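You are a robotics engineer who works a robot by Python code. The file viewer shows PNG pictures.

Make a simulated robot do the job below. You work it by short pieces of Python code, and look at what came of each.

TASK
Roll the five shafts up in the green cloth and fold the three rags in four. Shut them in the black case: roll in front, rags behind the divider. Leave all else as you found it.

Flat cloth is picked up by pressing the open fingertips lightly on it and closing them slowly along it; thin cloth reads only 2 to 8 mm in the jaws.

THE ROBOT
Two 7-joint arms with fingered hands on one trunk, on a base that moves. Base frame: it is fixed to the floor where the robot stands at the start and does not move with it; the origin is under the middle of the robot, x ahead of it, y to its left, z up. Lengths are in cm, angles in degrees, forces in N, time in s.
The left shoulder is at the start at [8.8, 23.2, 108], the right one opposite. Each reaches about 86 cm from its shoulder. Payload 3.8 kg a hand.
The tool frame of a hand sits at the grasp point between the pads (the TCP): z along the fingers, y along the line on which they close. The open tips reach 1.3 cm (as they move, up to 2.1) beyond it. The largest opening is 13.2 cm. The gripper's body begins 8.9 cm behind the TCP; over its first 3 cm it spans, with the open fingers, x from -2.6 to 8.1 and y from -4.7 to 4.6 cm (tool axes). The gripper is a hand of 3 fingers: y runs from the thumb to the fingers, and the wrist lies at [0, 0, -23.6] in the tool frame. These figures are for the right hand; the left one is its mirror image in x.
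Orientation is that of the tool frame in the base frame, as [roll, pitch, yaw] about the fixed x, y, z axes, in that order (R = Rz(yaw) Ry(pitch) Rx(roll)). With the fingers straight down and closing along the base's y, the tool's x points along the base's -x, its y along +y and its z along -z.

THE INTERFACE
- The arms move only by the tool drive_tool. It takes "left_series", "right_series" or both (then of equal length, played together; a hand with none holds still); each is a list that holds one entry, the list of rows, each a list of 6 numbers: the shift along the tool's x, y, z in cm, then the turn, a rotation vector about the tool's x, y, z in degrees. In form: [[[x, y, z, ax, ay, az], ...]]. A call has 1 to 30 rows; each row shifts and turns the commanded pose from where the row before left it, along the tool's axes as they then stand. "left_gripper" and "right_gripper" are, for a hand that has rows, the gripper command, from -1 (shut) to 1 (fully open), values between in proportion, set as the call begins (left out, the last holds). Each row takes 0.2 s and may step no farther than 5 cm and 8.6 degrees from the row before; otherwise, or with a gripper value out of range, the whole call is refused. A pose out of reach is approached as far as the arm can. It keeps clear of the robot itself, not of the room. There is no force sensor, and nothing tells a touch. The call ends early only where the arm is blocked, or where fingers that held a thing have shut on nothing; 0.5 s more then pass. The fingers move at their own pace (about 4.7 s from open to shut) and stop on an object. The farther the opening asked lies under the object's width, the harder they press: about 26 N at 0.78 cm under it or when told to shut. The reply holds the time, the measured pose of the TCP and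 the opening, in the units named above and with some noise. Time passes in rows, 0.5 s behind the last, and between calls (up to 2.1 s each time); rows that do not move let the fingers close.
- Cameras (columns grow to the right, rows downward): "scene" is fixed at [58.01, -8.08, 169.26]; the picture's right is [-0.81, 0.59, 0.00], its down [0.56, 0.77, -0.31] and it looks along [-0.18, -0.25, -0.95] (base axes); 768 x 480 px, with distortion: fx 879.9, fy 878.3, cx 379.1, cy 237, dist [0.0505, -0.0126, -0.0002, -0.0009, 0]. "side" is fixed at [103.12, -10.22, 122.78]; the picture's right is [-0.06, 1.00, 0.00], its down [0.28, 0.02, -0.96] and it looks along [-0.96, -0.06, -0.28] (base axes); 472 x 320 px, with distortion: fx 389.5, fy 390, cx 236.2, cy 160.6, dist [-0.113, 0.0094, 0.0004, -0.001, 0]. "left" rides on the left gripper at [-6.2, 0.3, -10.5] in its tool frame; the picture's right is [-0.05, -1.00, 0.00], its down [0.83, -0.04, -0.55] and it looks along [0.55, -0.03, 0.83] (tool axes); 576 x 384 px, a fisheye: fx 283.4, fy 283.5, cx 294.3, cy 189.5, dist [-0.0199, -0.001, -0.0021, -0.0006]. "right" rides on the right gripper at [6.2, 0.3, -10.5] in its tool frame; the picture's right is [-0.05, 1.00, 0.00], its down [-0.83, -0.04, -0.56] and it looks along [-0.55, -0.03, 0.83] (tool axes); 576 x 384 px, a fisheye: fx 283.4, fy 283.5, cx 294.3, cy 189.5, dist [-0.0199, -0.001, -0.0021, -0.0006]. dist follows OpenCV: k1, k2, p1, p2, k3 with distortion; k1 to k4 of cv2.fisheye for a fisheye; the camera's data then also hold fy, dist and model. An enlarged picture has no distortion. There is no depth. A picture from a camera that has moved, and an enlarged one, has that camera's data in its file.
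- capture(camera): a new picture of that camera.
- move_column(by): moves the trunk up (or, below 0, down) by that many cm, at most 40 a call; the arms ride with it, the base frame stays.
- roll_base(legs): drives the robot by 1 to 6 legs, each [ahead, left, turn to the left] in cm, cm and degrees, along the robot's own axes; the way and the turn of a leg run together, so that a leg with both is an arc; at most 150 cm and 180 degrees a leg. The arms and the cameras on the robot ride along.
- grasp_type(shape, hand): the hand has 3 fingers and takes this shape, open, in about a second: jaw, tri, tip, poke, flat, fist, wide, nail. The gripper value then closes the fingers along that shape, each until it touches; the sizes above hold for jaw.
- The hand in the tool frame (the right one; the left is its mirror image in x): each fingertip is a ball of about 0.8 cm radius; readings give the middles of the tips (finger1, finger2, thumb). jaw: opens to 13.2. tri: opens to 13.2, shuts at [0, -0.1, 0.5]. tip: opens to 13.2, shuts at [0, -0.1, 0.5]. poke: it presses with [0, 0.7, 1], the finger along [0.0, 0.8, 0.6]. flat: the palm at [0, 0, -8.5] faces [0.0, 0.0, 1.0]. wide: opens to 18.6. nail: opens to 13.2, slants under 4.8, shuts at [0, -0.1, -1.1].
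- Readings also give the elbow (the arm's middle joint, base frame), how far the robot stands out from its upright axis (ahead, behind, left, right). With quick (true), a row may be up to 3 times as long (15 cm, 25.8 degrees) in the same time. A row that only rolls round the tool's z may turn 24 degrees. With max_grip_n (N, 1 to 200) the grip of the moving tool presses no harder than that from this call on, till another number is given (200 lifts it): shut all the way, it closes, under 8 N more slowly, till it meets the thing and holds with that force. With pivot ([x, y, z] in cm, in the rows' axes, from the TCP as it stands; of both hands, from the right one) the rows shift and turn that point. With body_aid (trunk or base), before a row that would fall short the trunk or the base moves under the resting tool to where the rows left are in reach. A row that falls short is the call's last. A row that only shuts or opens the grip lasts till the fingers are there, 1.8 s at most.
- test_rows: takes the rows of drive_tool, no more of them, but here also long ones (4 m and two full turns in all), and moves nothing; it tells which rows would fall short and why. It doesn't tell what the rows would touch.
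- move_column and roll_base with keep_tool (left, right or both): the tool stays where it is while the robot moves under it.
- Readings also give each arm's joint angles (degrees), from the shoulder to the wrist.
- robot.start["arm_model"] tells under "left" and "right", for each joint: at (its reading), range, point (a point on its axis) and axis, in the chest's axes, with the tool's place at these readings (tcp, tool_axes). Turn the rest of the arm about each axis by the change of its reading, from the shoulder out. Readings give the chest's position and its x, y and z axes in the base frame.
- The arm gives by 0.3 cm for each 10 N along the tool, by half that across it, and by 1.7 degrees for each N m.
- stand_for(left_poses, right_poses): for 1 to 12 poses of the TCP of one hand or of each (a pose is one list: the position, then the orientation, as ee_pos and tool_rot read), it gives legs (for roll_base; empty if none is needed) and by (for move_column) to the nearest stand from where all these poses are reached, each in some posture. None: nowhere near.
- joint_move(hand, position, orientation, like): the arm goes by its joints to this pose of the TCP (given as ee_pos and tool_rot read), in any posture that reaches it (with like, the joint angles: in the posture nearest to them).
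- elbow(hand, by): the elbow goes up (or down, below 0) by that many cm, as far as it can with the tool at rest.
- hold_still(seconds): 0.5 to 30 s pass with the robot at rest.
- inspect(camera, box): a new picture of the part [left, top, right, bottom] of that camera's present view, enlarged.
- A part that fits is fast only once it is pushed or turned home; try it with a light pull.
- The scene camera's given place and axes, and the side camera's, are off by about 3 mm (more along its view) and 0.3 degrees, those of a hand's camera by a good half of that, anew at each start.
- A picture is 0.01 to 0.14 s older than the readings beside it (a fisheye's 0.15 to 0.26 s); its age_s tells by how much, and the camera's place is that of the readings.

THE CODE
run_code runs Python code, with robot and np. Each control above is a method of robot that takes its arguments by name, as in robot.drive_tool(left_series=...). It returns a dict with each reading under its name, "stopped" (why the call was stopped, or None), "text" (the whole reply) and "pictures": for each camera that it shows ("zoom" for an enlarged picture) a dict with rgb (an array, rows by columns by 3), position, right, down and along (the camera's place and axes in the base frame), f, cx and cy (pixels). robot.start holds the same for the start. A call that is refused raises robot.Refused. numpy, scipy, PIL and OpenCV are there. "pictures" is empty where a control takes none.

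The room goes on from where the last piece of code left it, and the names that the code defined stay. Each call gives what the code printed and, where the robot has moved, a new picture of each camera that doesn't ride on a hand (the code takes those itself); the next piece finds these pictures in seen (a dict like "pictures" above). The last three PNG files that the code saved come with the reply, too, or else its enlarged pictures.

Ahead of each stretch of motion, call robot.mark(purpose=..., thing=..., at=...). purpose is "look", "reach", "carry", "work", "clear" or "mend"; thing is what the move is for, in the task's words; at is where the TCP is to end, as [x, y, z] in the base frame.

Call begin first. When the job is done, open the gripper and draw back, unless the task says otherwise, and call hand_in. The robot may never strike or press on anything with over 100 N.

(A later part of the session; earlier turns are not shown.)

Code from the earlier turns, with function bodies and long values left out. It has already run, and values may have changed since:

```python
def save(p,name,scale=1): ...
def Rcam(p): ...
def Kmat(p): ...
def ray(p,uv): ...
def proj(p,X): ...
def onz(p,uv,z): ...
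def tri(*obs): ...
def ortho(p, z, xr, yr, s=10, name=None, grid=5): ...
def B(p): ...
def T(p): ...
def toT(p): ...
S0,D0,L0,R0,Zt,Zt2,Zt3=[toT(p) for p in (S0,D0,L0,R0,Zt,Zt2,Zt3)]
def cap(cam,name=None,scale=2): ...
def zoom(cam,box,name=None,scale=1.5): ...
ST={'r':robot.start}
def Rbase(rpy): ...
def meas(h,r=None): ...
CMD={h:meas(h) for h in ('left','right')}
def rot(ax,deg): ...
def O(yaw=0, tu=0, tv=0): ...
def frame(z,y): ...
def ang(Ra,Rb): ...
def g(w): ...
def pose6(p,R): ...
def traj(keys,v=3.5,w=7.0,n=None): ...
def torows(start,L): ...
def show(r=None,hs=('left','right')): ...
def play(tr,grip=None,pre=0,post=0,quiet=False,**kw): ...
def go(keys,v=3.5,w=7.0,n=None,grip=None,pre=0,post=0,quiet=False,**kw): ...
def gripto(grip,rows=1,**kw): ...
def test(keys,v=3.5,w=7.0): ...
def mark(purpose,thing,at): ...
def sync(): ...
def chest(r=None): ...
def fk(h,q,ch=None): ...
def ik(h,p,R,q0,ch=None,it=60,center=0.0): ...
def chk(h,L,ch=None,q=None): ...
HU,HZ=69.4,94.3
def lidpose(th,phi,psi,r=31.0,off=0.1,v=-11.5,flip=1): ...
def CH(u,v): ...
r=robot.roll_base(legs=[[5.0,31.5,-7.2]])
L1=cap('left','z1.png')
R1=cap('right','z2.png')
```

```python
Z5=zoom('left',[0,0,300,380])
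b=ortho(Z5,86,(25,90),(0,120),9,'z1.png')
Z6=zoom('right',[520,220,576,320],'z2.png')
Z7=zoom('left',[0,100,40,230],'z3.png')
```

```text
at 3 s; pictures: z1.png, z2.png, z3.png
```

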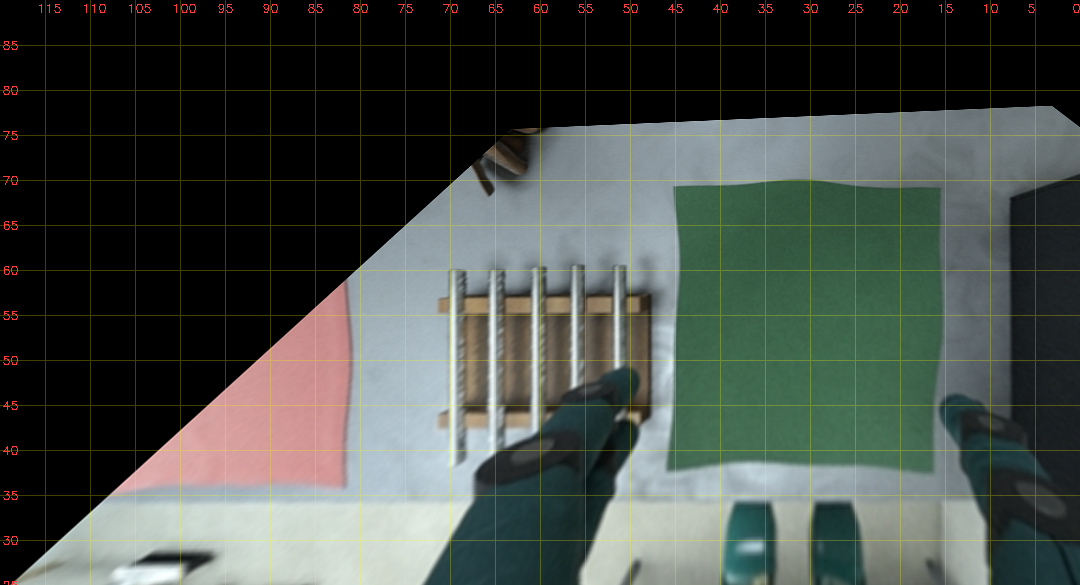

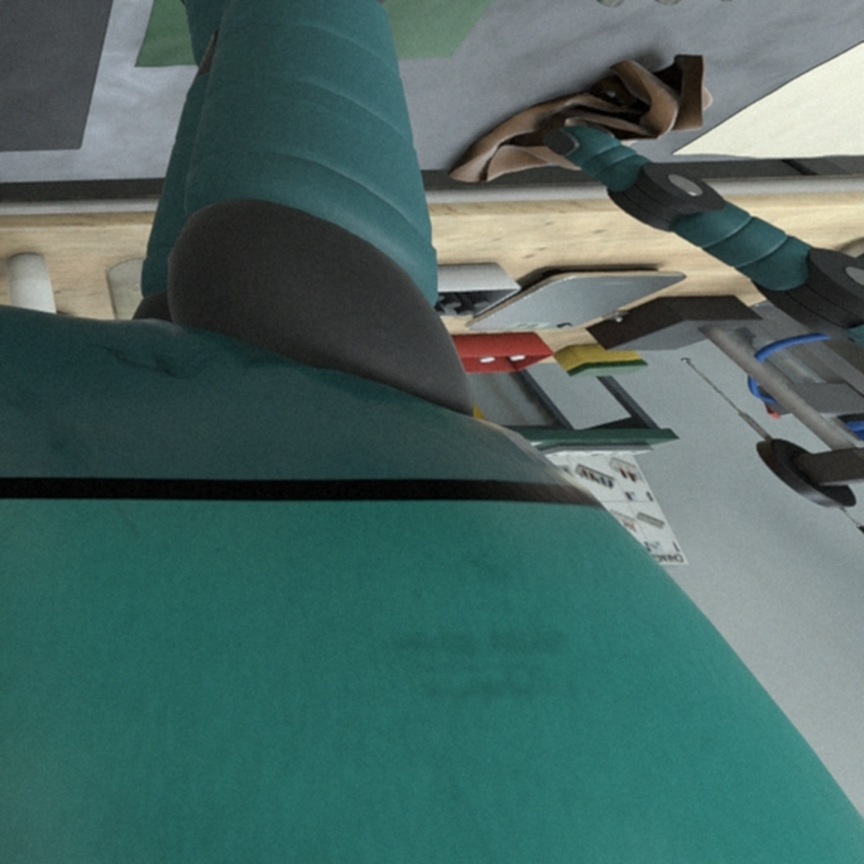

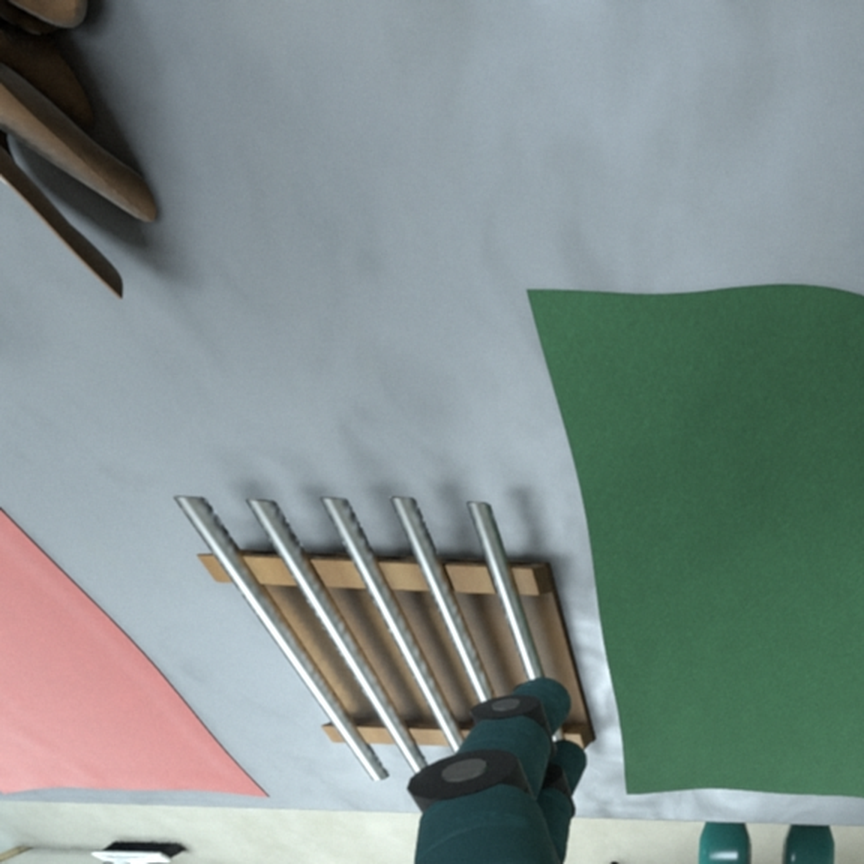

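```python
print('tab',tri((R1,(129,90)),(R0,(457,82))),tri((R1,(221,73)),(R0,(521,102))))
print('lid fl',tri((R1,(423,99)),(L0,(291,217))),'base fl',tri((R1,(389,76)),(L0,(287,211))))
print('cloth fr',tri((R1,(461,61)),(L1,(406,214)),(L0,(215,176))),'cloth fl',tri((L1,(186,205)),(L0,(43,150))))
for flip,q7 in ((-1,0),(1,150),(1,-150)):
  for phi,psi in ((30,15),(38,10)):
    print(flip,phi,psi)
    q=chk('right',[lidpose(15,phi+15,psi,r=34,flip=flip),lidpose(0,phi,psi,r=34.5,flip=flip),lidpose(0,phi,psi,flip=flip),lidpose(20,phi,psi,flip=flip),lidpose(45,phi+3,psi/2,flip=flip),lidpose(70,42,-5,flip=flip),lidpose(100,45,-20,flip=flip)],None,[-5,35,65,138,-85,75,q7])
```

```text
tab (array([ 37.28, -15.84,  95.03]), [0.11, 0.11]) (array([37.27, -7.84, 94.98]), [0.07, 0.07])
lid fl (array([39.86,  6.93, 94.9 ]), [0.34, 0.34]) base fl (array([38.43,  6.12, 91.47]), [0.72, 0.72])
cloth fr (array([37.26, 15.95, 85.84]), [0.2, 0.16, 0.31]) cloth fl (array([37.04, 46.34, 85.19]), [0.01, 0.01])
-1 30 15
right [ 36.58 -11.5  103.2 ] [-22.  65.  89. 133. -71.  80.  15.] e 0.0 elb [ -2. -23. 101.]
right [ 34.9 -11.5  94.4] [-20.  37.  72. 144. -81.  63.  -8.] e 0.0 elb [-10. -15.  90.]
right [ 38.4 -11.5  94.4] [-18.  44.  67. 141. -87.  60.  -3.] e 0.0 elb [ -8. -17.  91.]
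right [ 40.3 -11.5 105. ] [-15.  61.  82. 136. -79.  68.  11.] e 0.0 elb [ -2. -23.  97.]
right [ 47.55 -11.5  116.29] [ -7.  89.  84. 119. -85.  79.  27.] e 0.0 elb [ 10. -26. 108.]
right [ 58.89 -11.5  123.46] [  7. 122.  58.  87. -84.  80.  26.] e 0.0 elb [ 19. -19. 123.]
right [ 74.88 -11.5  124.81] [-25. 147.  71.  34. -89.  75.  13.] e 12.2 elb [ 30.  -9. 124.]
-1 38 10
right [ 36.58 -11.5  103.2 ] [-24.  73.  91. 132. -73.  86.  23.] e 0.0 elb [  0. -25. 104.]
right [ 34.9 -11.5  94.4] [-23.  45.  75. 144. -87.  68.   6.] e 1.6 elb [ -9. -17.  94.]
right [ 38.4 -11.5  94.4] [-20.  52.  69. 143. -93.  65.  11.] e 0.0 elb [ -6. -20.  95.]
right [ 40.3 -11.5 105. ] [-17.  68.  85. 135. -81.  75.  21.] e 0.0 elb [  0. -24. 101.]
right [ 47.55 -11.5  116.29] [ -7.  96.  84. 114. -83.  87.  28.] e 0.0 elb [ 12. -25. 111.]
right [ 58.89 -11.5  123.46] [  8. 122.  57.  87. -84.  80.  26.] e 0.0 elb [ 19. -19. 123.]
right [ 74.88 -11.5  124.81] [-25. 147.  71.  34. -89.  75.  13.] e 12.2 elb [ 30.  -9. 124.]
1 30 15
right [ 36.58 -11.5  103.2 ] [-65.  62. 101. 133. -54.  49. 172.] e 1.9 elb [ -9. -19. 116.]
right [ 34.9 -11.5  94.4] [-56.  49.  70. 143. -62.  26. 155.] e 0.0 elb [-15. -16. 109.]
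right [ 38.4 -11.5  94.4] [-66.  61.  72. 140. -53.  13. 149.] e 0.7 elb [-10. -19. 115.]
right [ 40.3 -11.5 105. ] [-62.  62.  95. 135. -58.  32. 172.] e 0.2 elb [ -9. -20. 114.]
right [ 47.55 -11.5  116.29] [-43.  88. 108. 119. -79.  64. 172.] e 11.2 elb [  4. -25. 113.]
right [ 58.89 -11.5  123.46] [-12. 121.  81.  86. -89.  84. 172.] e 12.0 elb [ 20. -20. 121.]
right [ 74.88 -11.5  124.81] [-25. 147.  70.  33. -87.  75. 172.] e 12.6 elb [ 30.  -9. 124.]
1 38 10
right [ 36.58 -11.5  103.2 ] [-66.  67. 109. 133. -60.  57. 172.] e 6.6 elb [ -7. -20. 117.]
right [ 34.9 -11.5  94.4] [-49.  51.  76. 144. -82.  42. 172.] e 3.6 elb [-13. -18. 106.]
right [ 38.4 -11.5  94.4] [-12.  49.  69. 144. -94.  74. 172.] e 6.4 elb [ -4. -19.  91.]
right [ 40.3 -11.5 105. ] [-66.  65. 104. 136. -65.  38. 172.] e 6.2 elb [ -8. -20. 116.]
right [ 47.55 -11.5  116.29] [-34.  95. 105. 114. -80.  79. 172.] e 12.3 elb [  9. -25. 114.]
right [ 58.89 -11.5  123.46] [ -9. 121.  78.  86. -88.  83. 172.] e 12.0 elb [ 20. -20. 121.]
right [ 74.88 -11.5  124.81] [-24. 147.  69.  34. -85.  75. 172.] e 12.6 elb [ 30.  -9. 124.]
1 30 15
right [ 36.58 -11.5  103.2 ] [  -9.   65.   85.  133.  -74.   89. -162.] e 0.0 elb [  1. -24.  97.]
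right [ 34.9 -11.5  94.4] [  -3.   32.   76.  144.  -85.   83. -172.] e 4.8 elb [ -4. -13.  83.]
right [ 38.4 -11.5  94.4] [ -11.   41.   67.  142.  -89.   67. -172.] e 3.7 elb [ -6. -17.  88.]
right [ 40.3 -11.5 105. ] [  -3.   59.   79.  136.  -82.   78. -167.] e 0.0 elb [  2. -23.  94.]
right [ 47.55 -11.5  116.29] [  -3.   89.   81.  119.  -85.   81. -153.] e 0.0 elb [ 10. -26. 108.]
right [ 58.89 -11.5  123.46] [   7.  122.   58.   87.  -84.   80. -154.] e 0.0 elb [ 19. -19. 123.]
right [ 74.88 -11.5  124.81] [ -25.  147.   72.   34.  -89.   75. -167.] e 12.2 elb [ 30.  -9. 124.]
1 38 10
right [ 36.58 -11.5  103.2 ] [ -16.   72.   87.  132.  -74.   91. -156.] e 0.0 elb [  2. -25. 102.]
right [ 34.9 -11.5  94.4] [ -19.   44.   75.  144.  -88.   72. -172.] e 2.1 elb [ -8. -17.  92.]
right [ 38.4 -11.5  94.4] [ -23.   53.   70.  143.  -92.   62. -169.] e 0.0 elb [ -7. -20.  96.]
right [ 40.3 -11.5 105. ] [ -11.   68.   83.  135.  -83.   80. -159.] e 0.0 elb [  2. -24.  99.]
right [ 47.55 -11.5  116.29] [  -4.   95.   82.  114.  -83.   88. -151.] e 0.0 elb [ 12. -25. 111.]
right [ 58.89 -11.5  123.46] [   7.  122.   58.   87.  -84.   80. -154.] e 0.0 elb [ 19. -19. 123.]
right [ 74.88 -11.5  124.81] [ -25.  147.   72.   34.  -89.   75. -167.] e 12.2 elb [ 30.  -9. 124.]
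at 3 s; pictures: none, as the robot has not moved
```

```python
q0=np.array(ST['r']['right_joint angles'])
pre=(np.array([36,-11.5,108.]),lidpose(0,35,15,flip=-1)[1])
for seed in ([-15,55,78,133,-75,78,10],[20,45,65,133,-75,100,10],[125,140,-60,133,-70,70,10]):
  q1,e,el=ik('right',*pre,seed);print('goal',q1.round(0),e,el)
  for s in np.linspace(0,1,7):
    p,R,pts,_=fk('right',q0+(q1-q0)*s);print(round(s,2),'tcp',p.round(0),'z',R[:,2],'elb',pts[3].round(0),'wr',pts[5].round(0))
```

```text
goal [-15.  63.  94. 134. -70.  81.  15.] 0.00013275999681381886 [ -1.34 -23.23  98.4 ]
0.0 tcp [ 40.  -3. 105.] z [ 0. -0. -1.] elb [ 35.  26. 121.] wr [ 40.  -3. 128.]
0.17 tcp [24. -9. 98.] z [-0.69  0.13 -0.71] elb [ 43.  17. 109.] wr [ 40. -12. 114.]
0.33 tcp [ 12.  -9. 104.] z [-0.87  0.48 -0.07] elb [42.  6. 95.] wr [ 32. -20. 106.]
0.5 tcp [ 11.  -5. 114.] z [-0.43  0.81  0.4 ] elb [33. -5. 85.] wr [ 22. -24. 104.]
0.67 tcp [ 20.  -4. 118.] z [0.26 0.9  0.36] elb [ 19. -14.  82.] wr [ 14. -25. 110.]
0.83 tcp [ 30.  -6. 115.] z [ 0.74  0.67 -0.08] elb [  6. -20.  88.] wr [ 13. -22. 117.]
1.0 tcp [ 36. -11. 108.] z [ 0.79  0.26 -0.55] elb [ -1. -23.  98.] wr [ 17. -18. 121.]
goal [ 17.  63.  85. 134. -76. 105.  22.] 0.005647252513607636 [  9.84 -23.16  92.67]
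0.0 tcp [ 40.  -3. 105.] z [ 0. -0. -1.] elb [ 35.  26. 121.] wr [ 40.  -3. 128.]
0.17 tcp [25. -7. 99.] z [-0.62  0.18 -0.77] elb [ 42.  18. 112.] wr [ 40. -11. 118.]
0.33 tcp [ 15.  -6. 104.] z [-0.8   0.54 -0.25] elb [ 44.   8. 101.] wr [ 34. -19. 110.]
0.5 tcp [ 15.  -2. 112.] z [-0.45  0.88  0.16] elb [39. -2. 91.] wr [ 26. -23. 108.]
0.67 tcp [ 23.  -1. 116.] z [0.17 0.97 0.18] elb [ 30. -11.  86.] wr [ 19. -24. 111.]
0.83 tcp [ 31.  -4. 113.] z [ 0.66  0.73 -0.15] elb [ 19. -19.  87.] wr [ 16. -22. 116.]
1.0 tcp [ 36. -11. 108.] z [ 0.79  0.26 -0.55] elb [ 10. -23.  93.] wr [ 17. -18. 121.]
goal [168. 147. -87. 137. -70.  85.  10.] 7.24328905693574 [  3.44 -22.96 102.42]
0.0 tcp [ 40.  -3. 105.] z [ 0. -0. -1.] elb [ 35.  26. 121.] wr [ 40.  -3. 128.]
0.17 tcp [ 21. -12. 113.] z [-0.02 -0.04 -1.  ] elb [ 36.  14. 128.] wr [ 21. -11. 136.]
0.33 tcp [  4.  -4. 114.] z [-0.07  0.18 -0.98] elb [ 33.   1. 131.] wr [  5.  -8. 137.]
0.5 tcp [  3.  11. 117.] z [ 0.1   0.49 -0.87] elb [ 27. -11. 130.] wr [  0.  -0. 138.]
0.67 tcp [ 16.  17. 123.] z [ 0.44  0.59 -0.68] elb [ 19. -20. 124.] wr [  6.   3. 139.]
0.83 tcp [ 31.   7. 122.] z [ 0.69  0.44 -0.57] elb [ 11. -24. 114.] wr [ 15.  -4. 136.]
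1.0 tcp [ 38.  -7. 110.] z [ 0.74  0.27 -0.62] elb [  3. -23. 102.] wr [ 21. -13. 125.]
at 3 s; pictures: none, as the robot has not moved
```

```python
def jmove(h,p,R,like=None):
    P6=pose6(p,R);kw={} if like is None else {'like':[float(x) for x in like]}
    r=robot.joint_move(hand=h,position=P6[:3],orientation=P6[3:],**kw);ST['r']=r
    CMD[h]=(np.array(p,float),R);show(r,(h,))
    if r['stopped']: CMD[h]=meas(h);print(r['text'])
    return r
pre=(np.array([37,-11.5,108.]),lidpose(0,32,12,flip=-1)[1])
q1,e,el=ik('right',*pre,[0,60,88,134,-72,90,18]);print(q1,e,el)
mark('reach','the tab of the black case',[38.3,-11.5,94.5])
try:
    jmove('right',*pre,like=q1)
except robot.Refused as ex: print('refused',ex)
R2=cap('right','z1.png')
```

```text
[ -0.4   62.6   88.93 136.58 -77.86  88.87  19.32] 0.0008616367663547345 [  3.29 -23.37  94.82]
refused it found no way there; nothing moved
at 3 s; pictures: scene, side, z1.png
```

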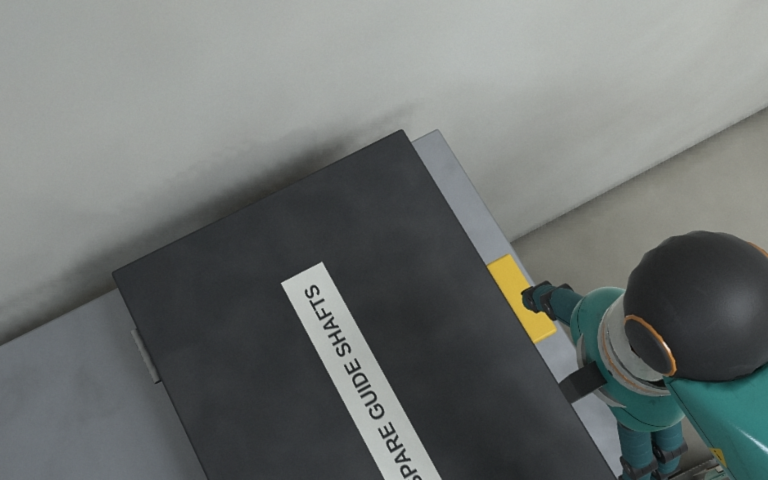

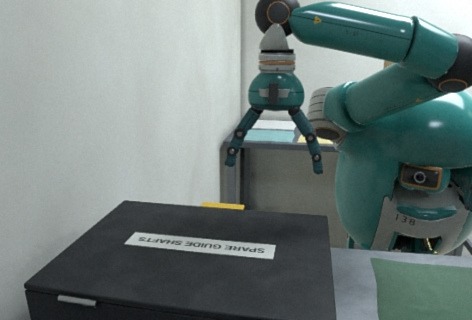

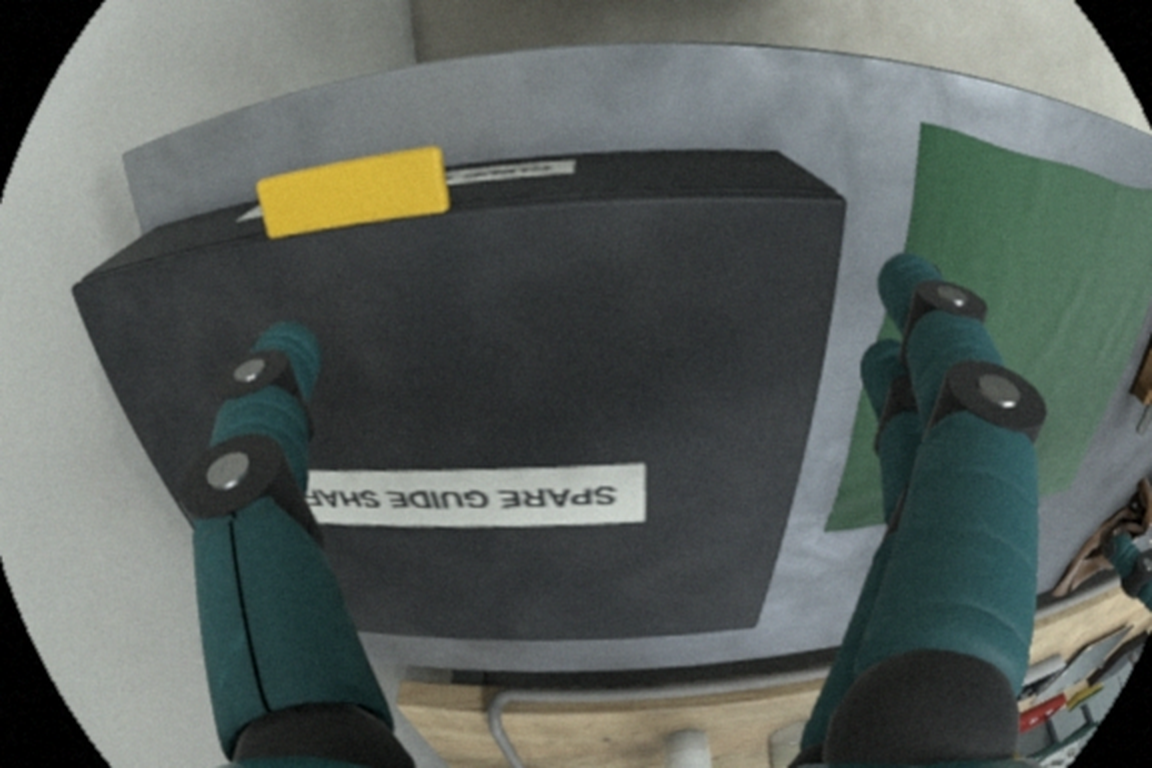

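```python
for flip in (1,-1):
  for phi,psi in ((32,12),(45,0),(45,25),(55,10)):
    print(flip,phi,psi)
    Rg=lidpose(0,phi,psi,flip=flip)[1]
    test({'right':[([38,-8,106],O(-90*flip*0.6,20)),([35,-11.5,99],Rg),lidpose(0,phi,psi,r=34.5,flip=flip),lidpose(0,phi,psi,flip=flip),lidpose(20,phi,psi,flip=flip),lidpose(45,phi+3,psi/2,flip=flip),lidpose(70,42,-5,flip=flip),lidpose(100,45,-20,flip=flip)]})
```

```text
1 32 12
39 rows: right hand would fall short: row 15 (row 15: joint 1, 4 at its end (1 is at the shoulder); short by 2.1 cm and 0.0 degrees; another posture of the arm reaches the last pose; with body_aid the robot looks for a place from which the rows are in reach)
right fingertips at the last pose, as now bent (base frame): [[78.6, -21.1, 129.4], [77.7, -23.3, 130.0], [67.6, -20.8, 119.2]]
1 45 0
36 rows: right hand would fall short: row 12, 13, 14, 15, 16, 17, 18 (row 12: joint 4, 6 at its end (1 is at the shoulder); short by 0.8 cm and 4.0 degrees; another posture of the arm reaches the last pose; with body_aid the robot looks for a place from which the rows are in reach)
right fingertips at the last pose, as now bent (base frame): [[78.6, -21.1, 129.4], [77.7, -23.3, 130.0], [67.7, -20.8, 119.2]]
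1 45 25
38 rows: every row is in reach
right fingertips at the last pose, as now bent (base frame): [[78.6, -21.1, 129.4], [77.7, -23.3, 130.0], [67.7, -20.8, 119.3]]
1 55 10
35 rows: every row is in reach
right fingertips at the last pose, as now bent (base frame): [[78.6, -21.1, 129.4], [77.7, -23.3, 130.0], [67.7, -20.8, 119.2]]
-1 32 12
38 rows: right hand would fall short: row 13, 14, 15, 16 (row 13: joint 1, 4 at its end (1 is at the shoulder); short by 1.2 cm and 6.0 degrees; another posture of the arm reaches the last pose; with body_aid the robot looks for a place from which the rows are in reach)
right fingertips at the last pose, as now bent (base frame): [[67.4, -21.9, 119.6], [68.2, -19.7, 119.0], [78.2, -22.2, 129.9]]
-1 45 0
36 rows: right hand would fall short: row 12, 13, 14, 15, 16, 17, 18 (row 12: joint 4, 6 at its end (1 is at the shoulder); short by 1.1 cm and 5.0 degrees; another posture of the arm reaches the last pose; with body_aid the robot looks for a place from which the rows are in reach)
right fingertips at the last pose, as now bent (base frame): [[67.4, -21.9, 119.5], [68.3, -19.8, 118.9], [78.2, -22.2, 129.8]]
-1 45 25
39 rows: every row is in reach
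right fingertips at the last pose, as now bent (base frame): [[67.4, -21.9, 119.6], [68.2, -19.7, 119.0], [78.2, -22.1, 129.9]]
-1 55 10
36 rows: every row is in reach
right fingertips at the last pose, as now bent (base frame): [[67.4, -21.9, 119.5], [68.2, -19.7, 119.0], [78.2, -22.2, 129.8]]
at 3 s; pictures: scene, side
```

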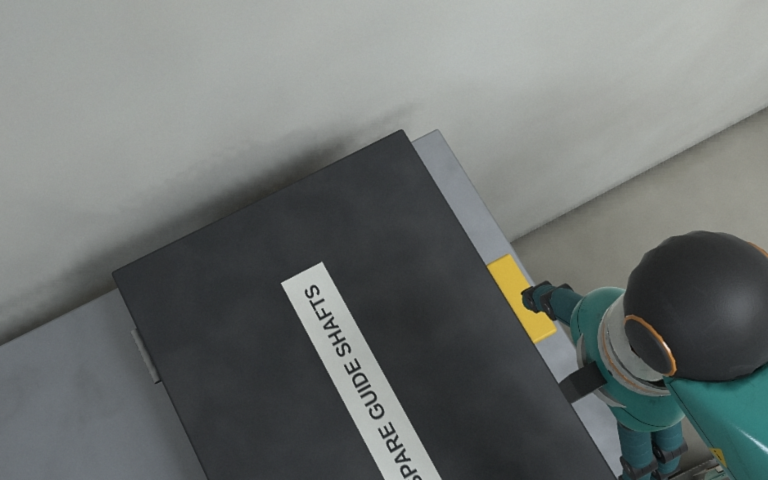

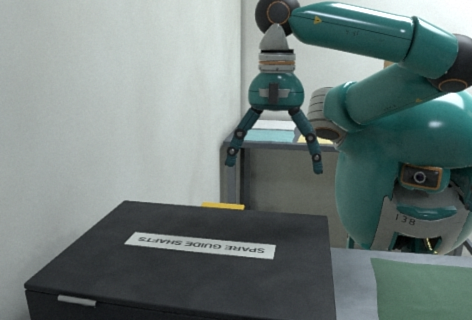

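```python
def lidkey(th,phi,psi,w,ye=None,a=1.5,zt=0.8,v=-11.6):
    t=np.radians(th);d=np.array([-np.cos(t),0,np.sin(t)]);nrm=np.array([np.sin(t),0,np.cos(t)])
    E=np.array([HU,v,HZ])+32.05*d+0.25*nrm
    R=lidpose(th,phi,psi,flip=1)[1];b=np.radians(th-phi)
    if ye is None: ye=-w/2+0.3*np.cos(b) if b<0 else -w/2-0.8+1.1/np.cos(b)+a*np.tan(b)
    return E-ye*R[:,1]+(a/np.cos(np.radians(psi))-zt)*R[:,2],R
for phi,psi in ((38,28),(40,22),(43,22)):
    k0=lidkey(0,phi,psi,5,ye=-1.2);Rg=k0[1]
    keys=[([37,-8,105],O(-55,20)),(k0[0]-4*Rg[:,2],Rg),k0,lidkey(20,phi,psi,3.6),lidkey(45,phi+5,psi/2,3.6),lidkey(70,50,-5,3.6),lidkey(100,55,-25,3.6)]
    print(phi,psi,k0[0]);test({'right':keys})
    q=chk('right',keys)
```

```text
38 28 [ 38.71 -11.18  95.01]
39 rows: every row is in reach
right fingertips at the last pose, as now bent (base frame): [[79.6, -21.8, 128.4], [78.8, -23.9, 129.2], [67.1, -21.2, 120.3]]
right [ 37  -8 105] [151.   3.  83. 134.  68.  99.  37.] e 0.0 elb [ 37.  21. 124.]
right [ 35.93 -13.06  97.18] [159.  52. 106. 127.  76. 105.  30.] e 0.0 elb [ 33.  -5. 129.]
right [ 38.71 -11.18  95.01] [157.  49. 113. 130.  82. 101.  31.] e 0.0 elb [ 35.  -4. 128.]
right [ 40.93 -11.18 106.2 ] [165.  37. 100. 124.  79. 110.  50.] e 0.0 elb [ 33.   3. 132.]
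right [ 48.43 -11.42 117.7 ] [164.  20.  90. 110.  88. 108.  84.] e 0.0 elb [ 33.  13. 132.]
right [ 59.8  -11.66 124.53] [155.  14.  83.  82.  93.  98. 116.] e 0.0 elb [ 37.  15. 128.]
right [ 75.28 -11.96 124.92] [147.  33.  77.  18.  89.  85. 163.] e 0.1 elb [ 39.   4. 126.]
40 22 [ 38.7  -11.29  94.98]
37 rows: every row is in reach
right fingertips at the last pose, as now bent (base frame): [[79.7, -21.8, 128.4], [78.8, -23.9, 129.2], [67.1, -21.2, 120.4]]
right [ 37  -8 105] [151.   3.  83. 134.  68.  99.  37.] e 0.0 elb [ 37.  21. 124.]
right [ 35.86 -12.79  97.37] [158.  47. 103. 132.  79. 103.  31.] e 0.0 elb [ 34.  -3. 129.]
right [ 38.7  -11.29  94.98] [156.  45. 111. 134.  86. 100.  32.] e 0.0 elb [ 36.  -2. 128.]
right [ 40.93 -11.29 106.17] [163.  32.  97. 128.  81. 108.  52.] e 0.0 elb [ 34.   6. 132.]
right [ 48.48 -11.46 117.69] [163.  18.  89. 110.  87. 107.  86.] e 0.0 elb [ 34.  14. 131.]
right [ 59.8  -11.66 124.53] [155.  14.  83.  82.  93.  98. 116.] e 0.0 elb [ 37.  15. 128.]
right [ 75.28 -11.96 124.92] [147.  33.  77.  18.  89.  85. 163.] e 0.1 elb [ 39.   4. 126.]
43 22 [ 38.72 -11.29  94.91]
37 rows: every row is in reach
right fingertips at the last pose, as now bent (base frame): [[79.7, -21.8, 128.4], [78.8, -23.9, 129.2], [67.1, -21.2, 120.3]]
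right [ 37  -8 105] [151.   3.  83. 134.  68.  99.  37.] e 0.0 elb [ 37.  21. 124.]
right [ 36.01 -12.79  97.44] [157.  45. 103. 132.  79. 103.  34.] e 0.0 elb [ 35.  -2. 129.]
right [ 38.72 -11.29  94.91] [155.  42. 110. 133.  85.  99.  35.] e 0.0 elb [ 36.  -0. 128.]
right [ 40.96 -11.29 106.09] [163.  31.  97. 126.  80. 107.  54.] e 0.0 elb [ 34.   6. 132.]
right [ 48.51 -11.46 117.61] [163.  18.  89. 108.  85. 107.  88.] e 0.0 elb [ 34.  14. 131.]
right [ 59.8  -11.66 124.53] [155.  14.  83.  82.  93.  98. 116.] e 0.0 elb [ 37.  15. 128.]
right [ 75.28 -11.96 124.92] [147.  33.  77.  18.  89.  85. 163.] e 0.1 elb [ 39.   4. 126.]
at 3 s; pictures: scene, side
```

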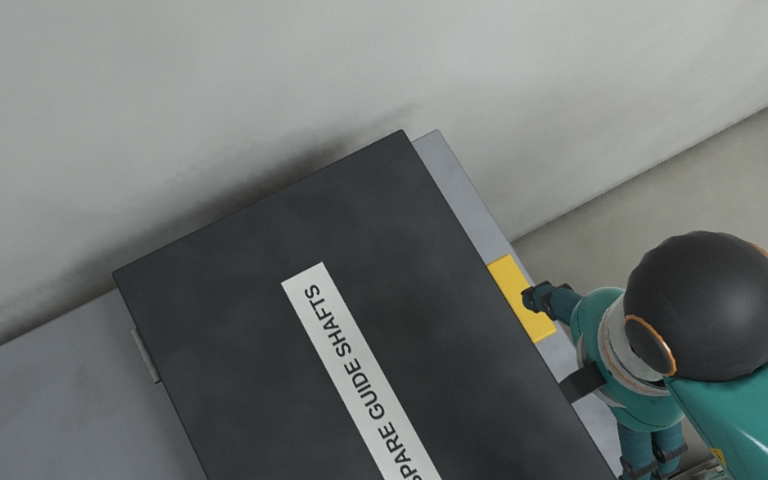

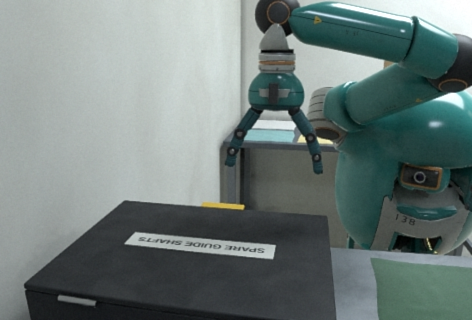

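```python
wall=[onz(S0,uv,0) for uv in ((520,239),(760,112))];print('wall',wall)
assert wall[0][1]<-32
PHI,PSI=39,24
k0=lidkey(0,PHI,PSI,5,ye=-1.2);Rg=k0[1]
mark('reach','the tab of the black case',k0[0])
go({'right':[([37,-8,104],O(-55,20)),(k0[0]-4*Rg[:,2],Rg)]},v=3,w=6.5,grip={'right':5})
print(ST['r']['right_fingertips'])
R2=cap('right','z1.png')
Za=zoom('side',[130,130,270,230],'z2.png',2)
Zb=zoom('scene',[440,200,660,380],'z3.png')
```

```text
wall [array([  7.34, -35.32,  -0.  ]), array([-51.49, -35.49,   0.  ])]
right p [ 35.82 -12.95  97.29] err [-0.05 -0.06 -0.01] aerr 0.3 w 4.9 q [153.9, 48.0, 103.7, 130.9, 79.3, 108.3, 29.5] elb [ 35.  -4. 127.]
t 7.0 stopped None chest [  7.45  30.77 106.47]
[[1.19, 3.26, 0.49], [-1.22, 3.28, 0.46], [0.0, -3.38, 0.49]]
at 7 s; pictures: scene, side, z1.png, z2.png, z3.png
```

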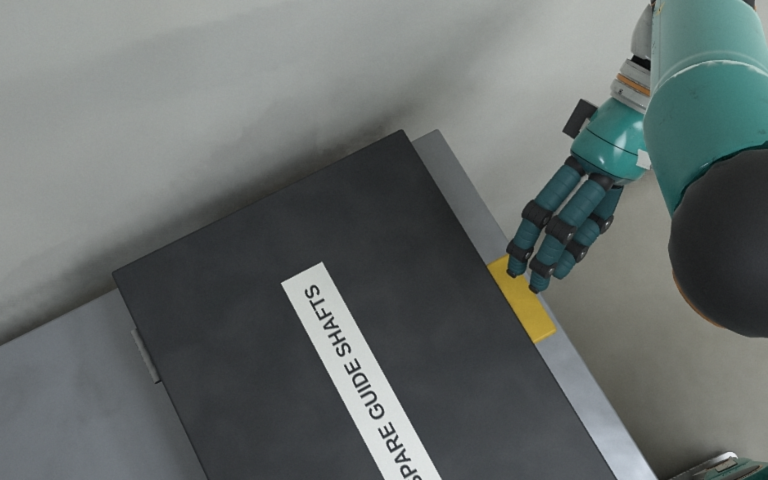

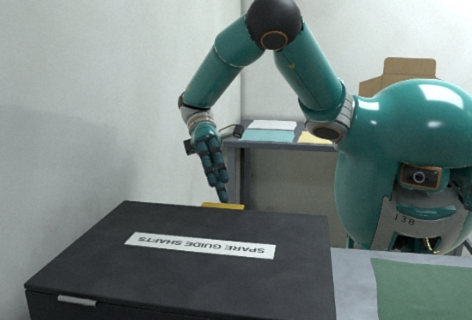

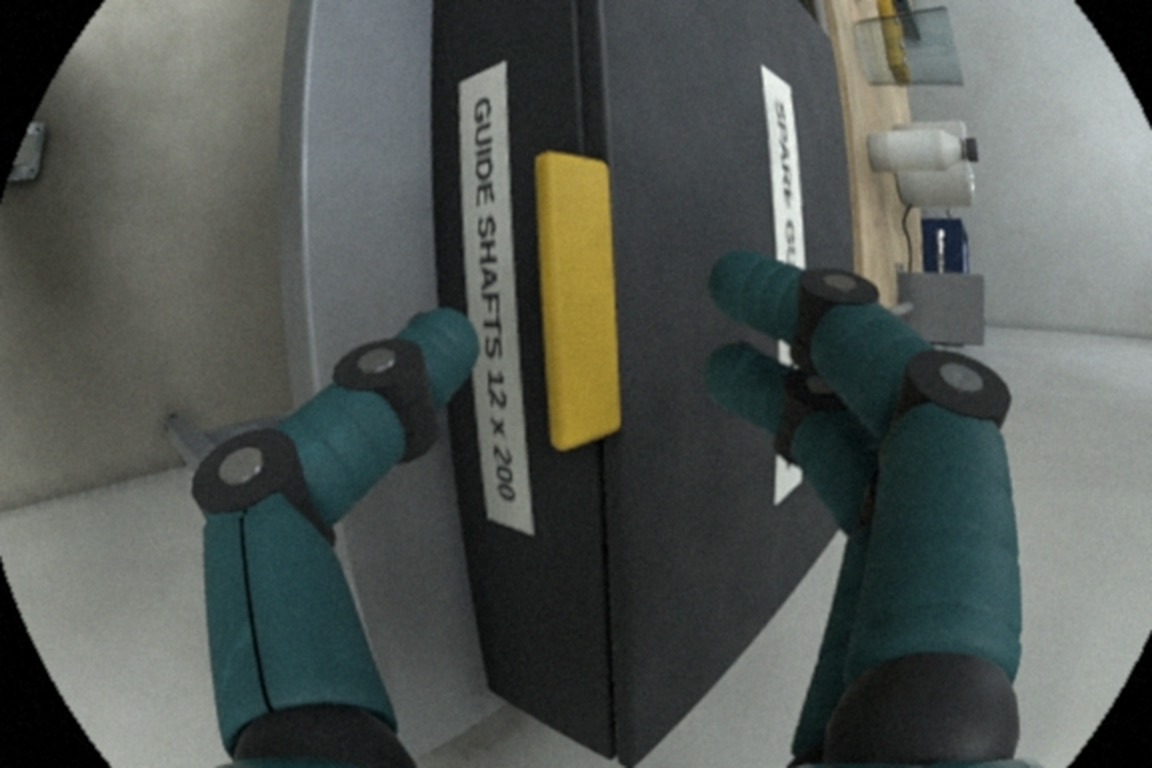

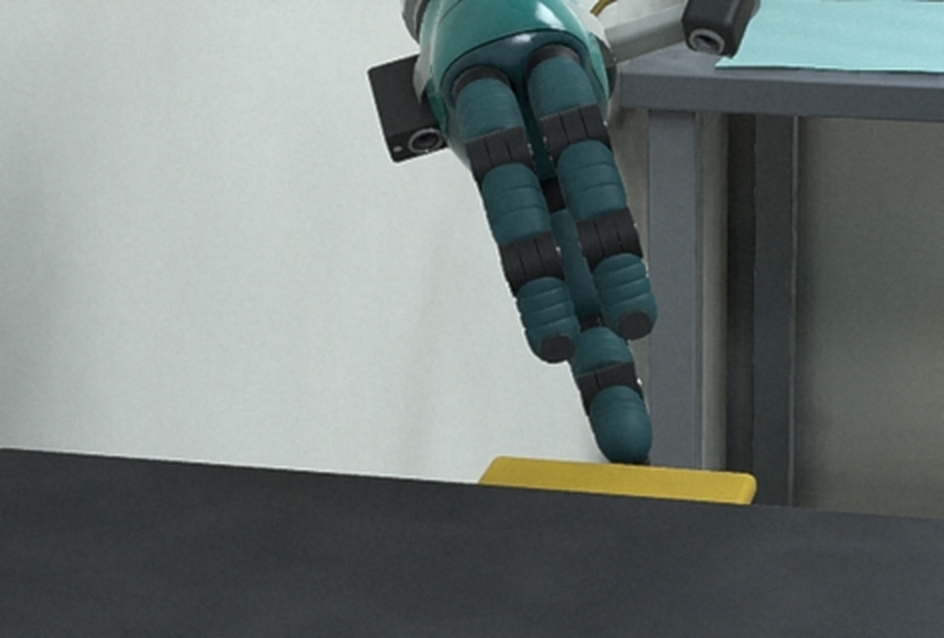

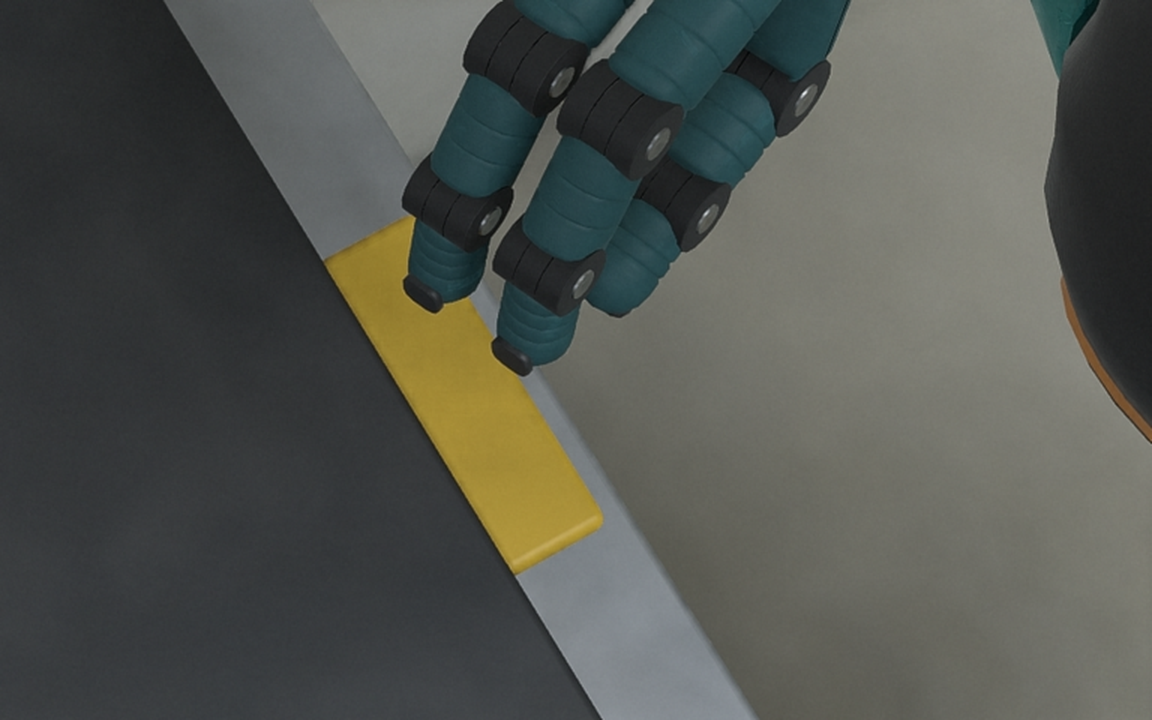

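```python
def intool(h,p,uv,x):
    P0,Rr=meas(h);o,d=ray(p,uv);o=Rr.T@(o-P0);d=Rr.T@d
    return o+d*(x-o[0])/d[0]
print('finger discs',intool('right',R2,(420,141.5),2.05),intool('right',R2,(480.5,188),2.15))
print('thumb discs',intool('right',R2,(188,180),0.85),intool('right',R2,(120,232),0.95))
print('tab top front L',tri((R2,(273,76.5)),(R1,(221,73)),(Zt,(738/1.5,575/1.5))))
print('tab top front R',tri((R2,(281,224.5)),(R1,(129,90)),(Zt,(452/1.5,111/1.5))))
def onu(p,uv,u):
    o,d=ray(p,uv); return o+d*(u-o[0])/d[0]
def onv(p,uv,v):
    o,d=ray(p,uv); return o+d*(v-o[1])/d[1]
print('tab edge bottom',onu(R2,(270.5,150),37.4),'top',onu(R2,(276,150),37.4))
print('lid top',onu(R2,(302,50),39.9),'gap',onu(R2,(288,50),39.9),'base',onu(R2,(216,50),40.05))
Za=zoom('right',[200,40,340,180],'z1.png')
```

```text
finger discs [ 2.05  4.83 -1.51] [ 2.15  5.51 -4.85]
thumb discs [ 0.85 -4.09 -1.59] [ 0.95 -5.6  -4.79]
tab top front L (array([37.44, -7.68, 94.66]), [0.3, 0.31, 0.52])
tab top front R (array([ 37.33, -15.64,  94.92]), [0.37, 0.27, 0.62])
tab edge bottom [ 37.4  -11.97  94.39] top [ 37.4  -11.98  94.8 ]
lid top [39.9  -5.93 94.96] gap [39.9  -5.65 93.85] base [40.05 -3.16 85.71]
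at 7 s; pictures: z1.png
```

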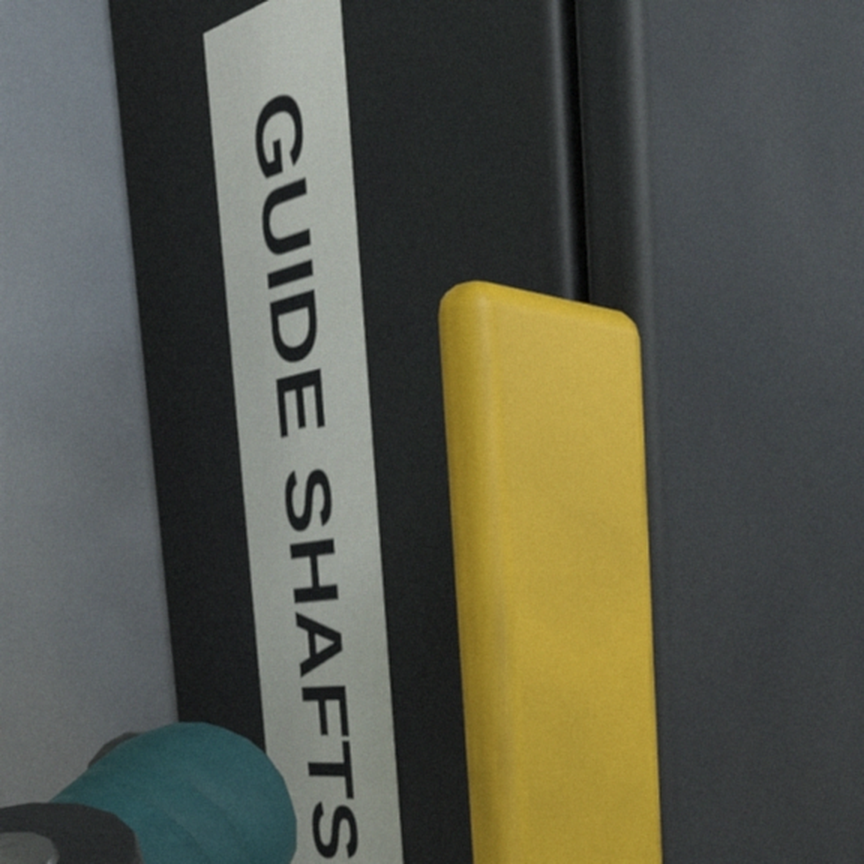

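```python
def lk(th,w=3.0,drop=0,rt=None,v=-11.6):
    t=np.radians(th);d=np.array([-np.cos(t),0,np.sin(t)]);nrm=np.array([np.sin(t),0,np.cos(t)])
    if rt is None: rt=np.interp(th,[0,10,30,50,70,100,115],[30.6,30.4,29.9,29.2,28.6,27.9,27.6])
    phi=np.interp(th,[0,20,45,70,100,115],[39,39,44,50,55,57]);psi=np.interp(th,[0,20,45,70,100,115],[24,24,12,-5,-25,-28])
    R=lidpose(th,phi,psi,flip=1)[1]
    thumb=np.array([HU,v,HZ])+rt*d-(0.9+drop+np.interp(rt,[28.5,30],[0.3,0]))*nrm
    return thumb-R@np.array([0,-w/2-0.88,0.5]),R
keys=[lk(0,drop=0.4,rt=33.3),lk(0,drop=0.5)]+[lk(t) for t in (4,12,24,36,48,60,72,84,96)]
test({'right':keys})
mark('reach','the tab of the black case',keys[1][0])
go({'right':keys[:2]},v=1.0,grip={'right':3})
R3=cap('right','z1.png')
```

```text
16 rows: every row is in reach
right fingertips at the last pose, as now bent (base frame): [[73.9, -20.4, 125.2], [73.1, -22.6, 125.9], [68.1, -20.7, 121.7]]
right p [ 39.94 -11.85  95.05] err [-0.   -0.05  0.01] aerr 0.2 w 3.06 q [152.0, 44.2, 112.4, 130.7, 87.6, 104.4, 33.4] elb [ 37.  -2. 126.]
t 8.7 stopped None chest [  7.45  30.77 106.47]
at 9 s; pictures: scene, side, z1.png
```

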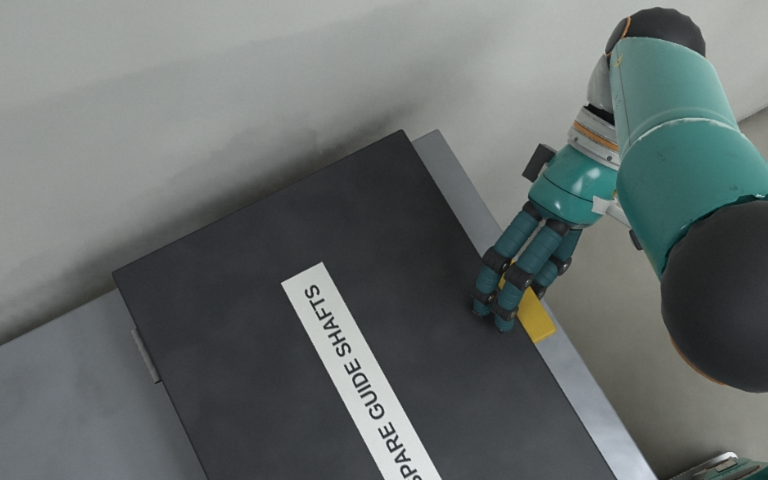

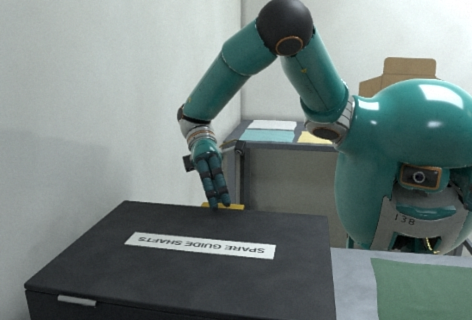

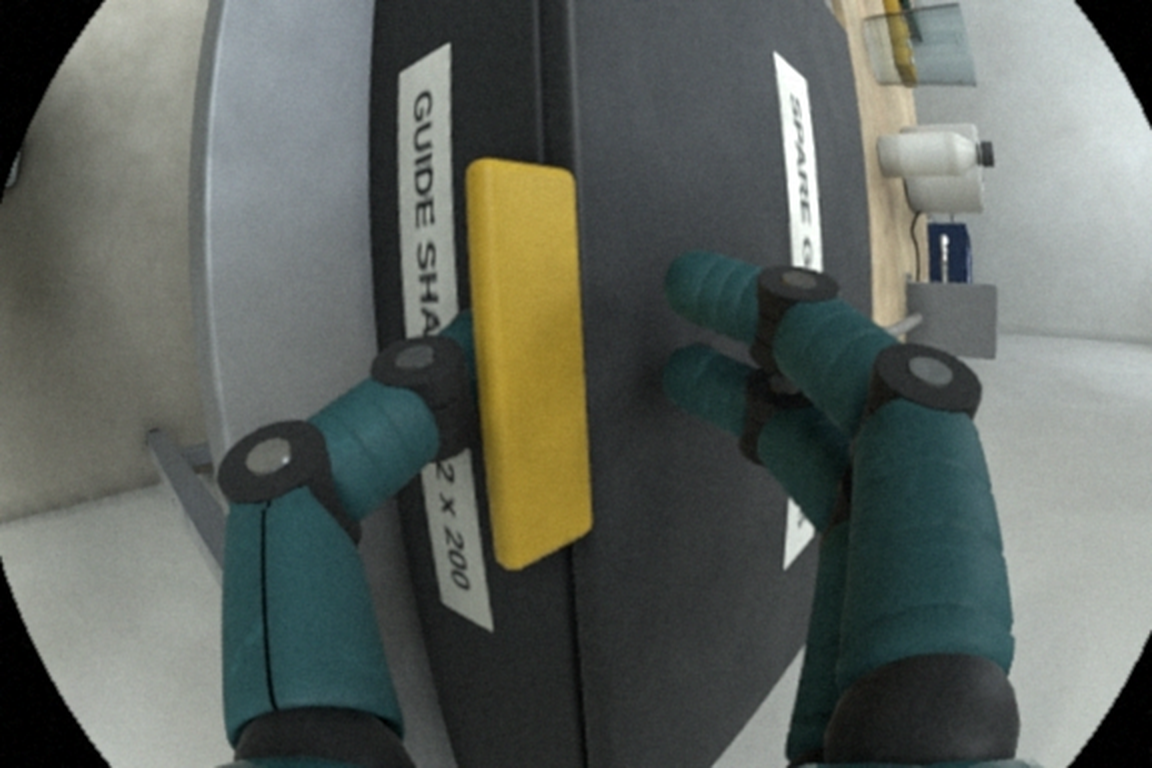

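```python
mark('work','the lid of the black case',lk(96)[0])
go({'right':[lk(3),lk(9),lk(16)]},v=1.6)
R3=cap('right','z1.png')
```

```text
right p [ 41.15 -11.95 103.91] err [-0.06 -0.15  0.  ] aerr 0.2 w 3.1 q [159.3, 35.7, 100.4, 126.7, 82.9, 110.3, 47.5] elb [ 35.   3. 130.]
t 10.4 stopped None chest [  7.45  30.76 106.46]
at 10 s; pictures: scene, side, z1.png
```

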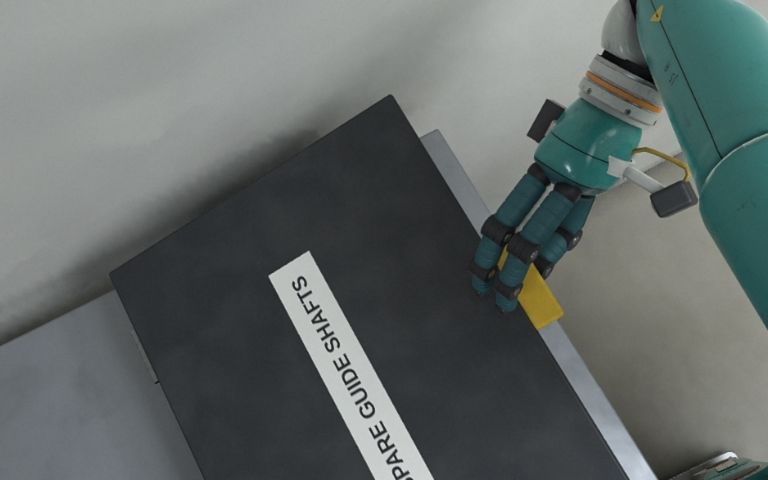

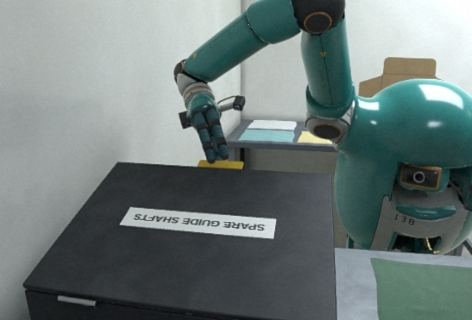

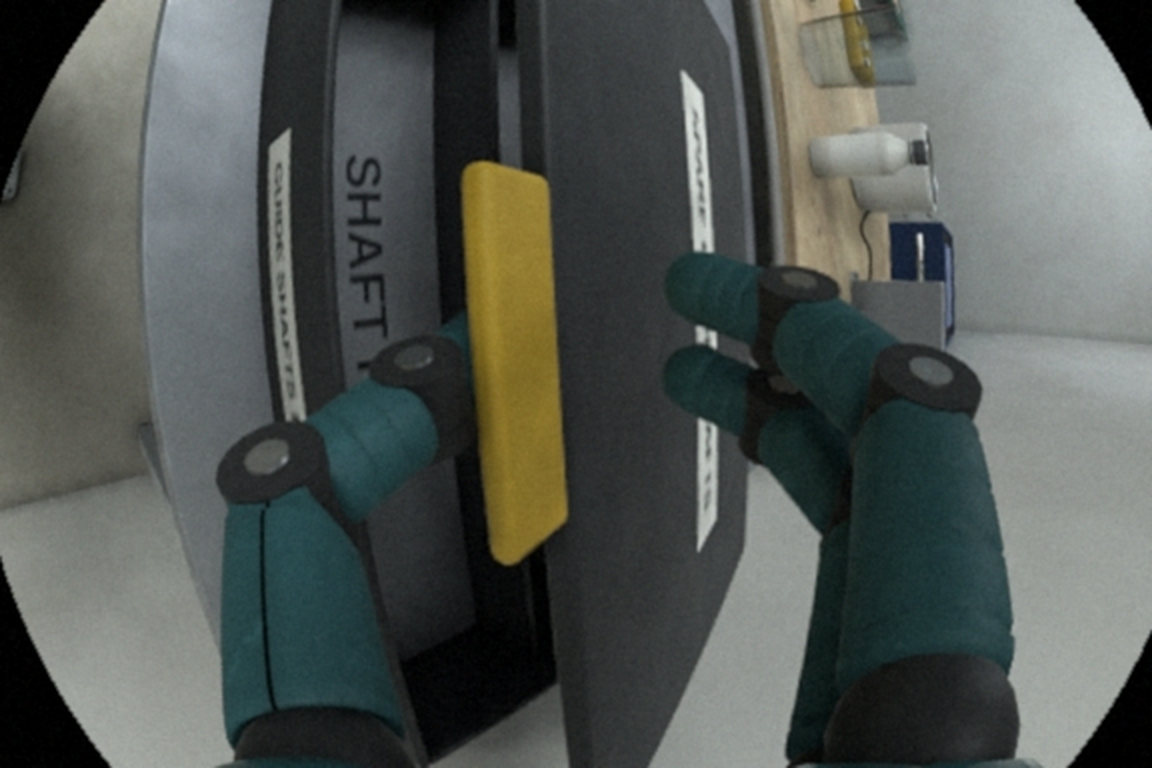

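```python
go({'right':[lk(t) for t in (26,36,48,60,72,84,94)]},v=[2.5,3,3,3,3,2.5,1.5],w=6)
R3=cap('right','z1.png')
```

```text
right p [ 71.79 -11.61 124.16] err [-0.02 -0.19  0.03] aerr 0.4 w 3.1 q [147.0, 19.7, 81.4, 48.7, 89.7, 85.5, 144.8] elb [ 40.  11. 124.]
t 14.2 stopped None chest [  7.44  30.76 106.48]
at 14 s; pictures: scene, side, z1.png
```

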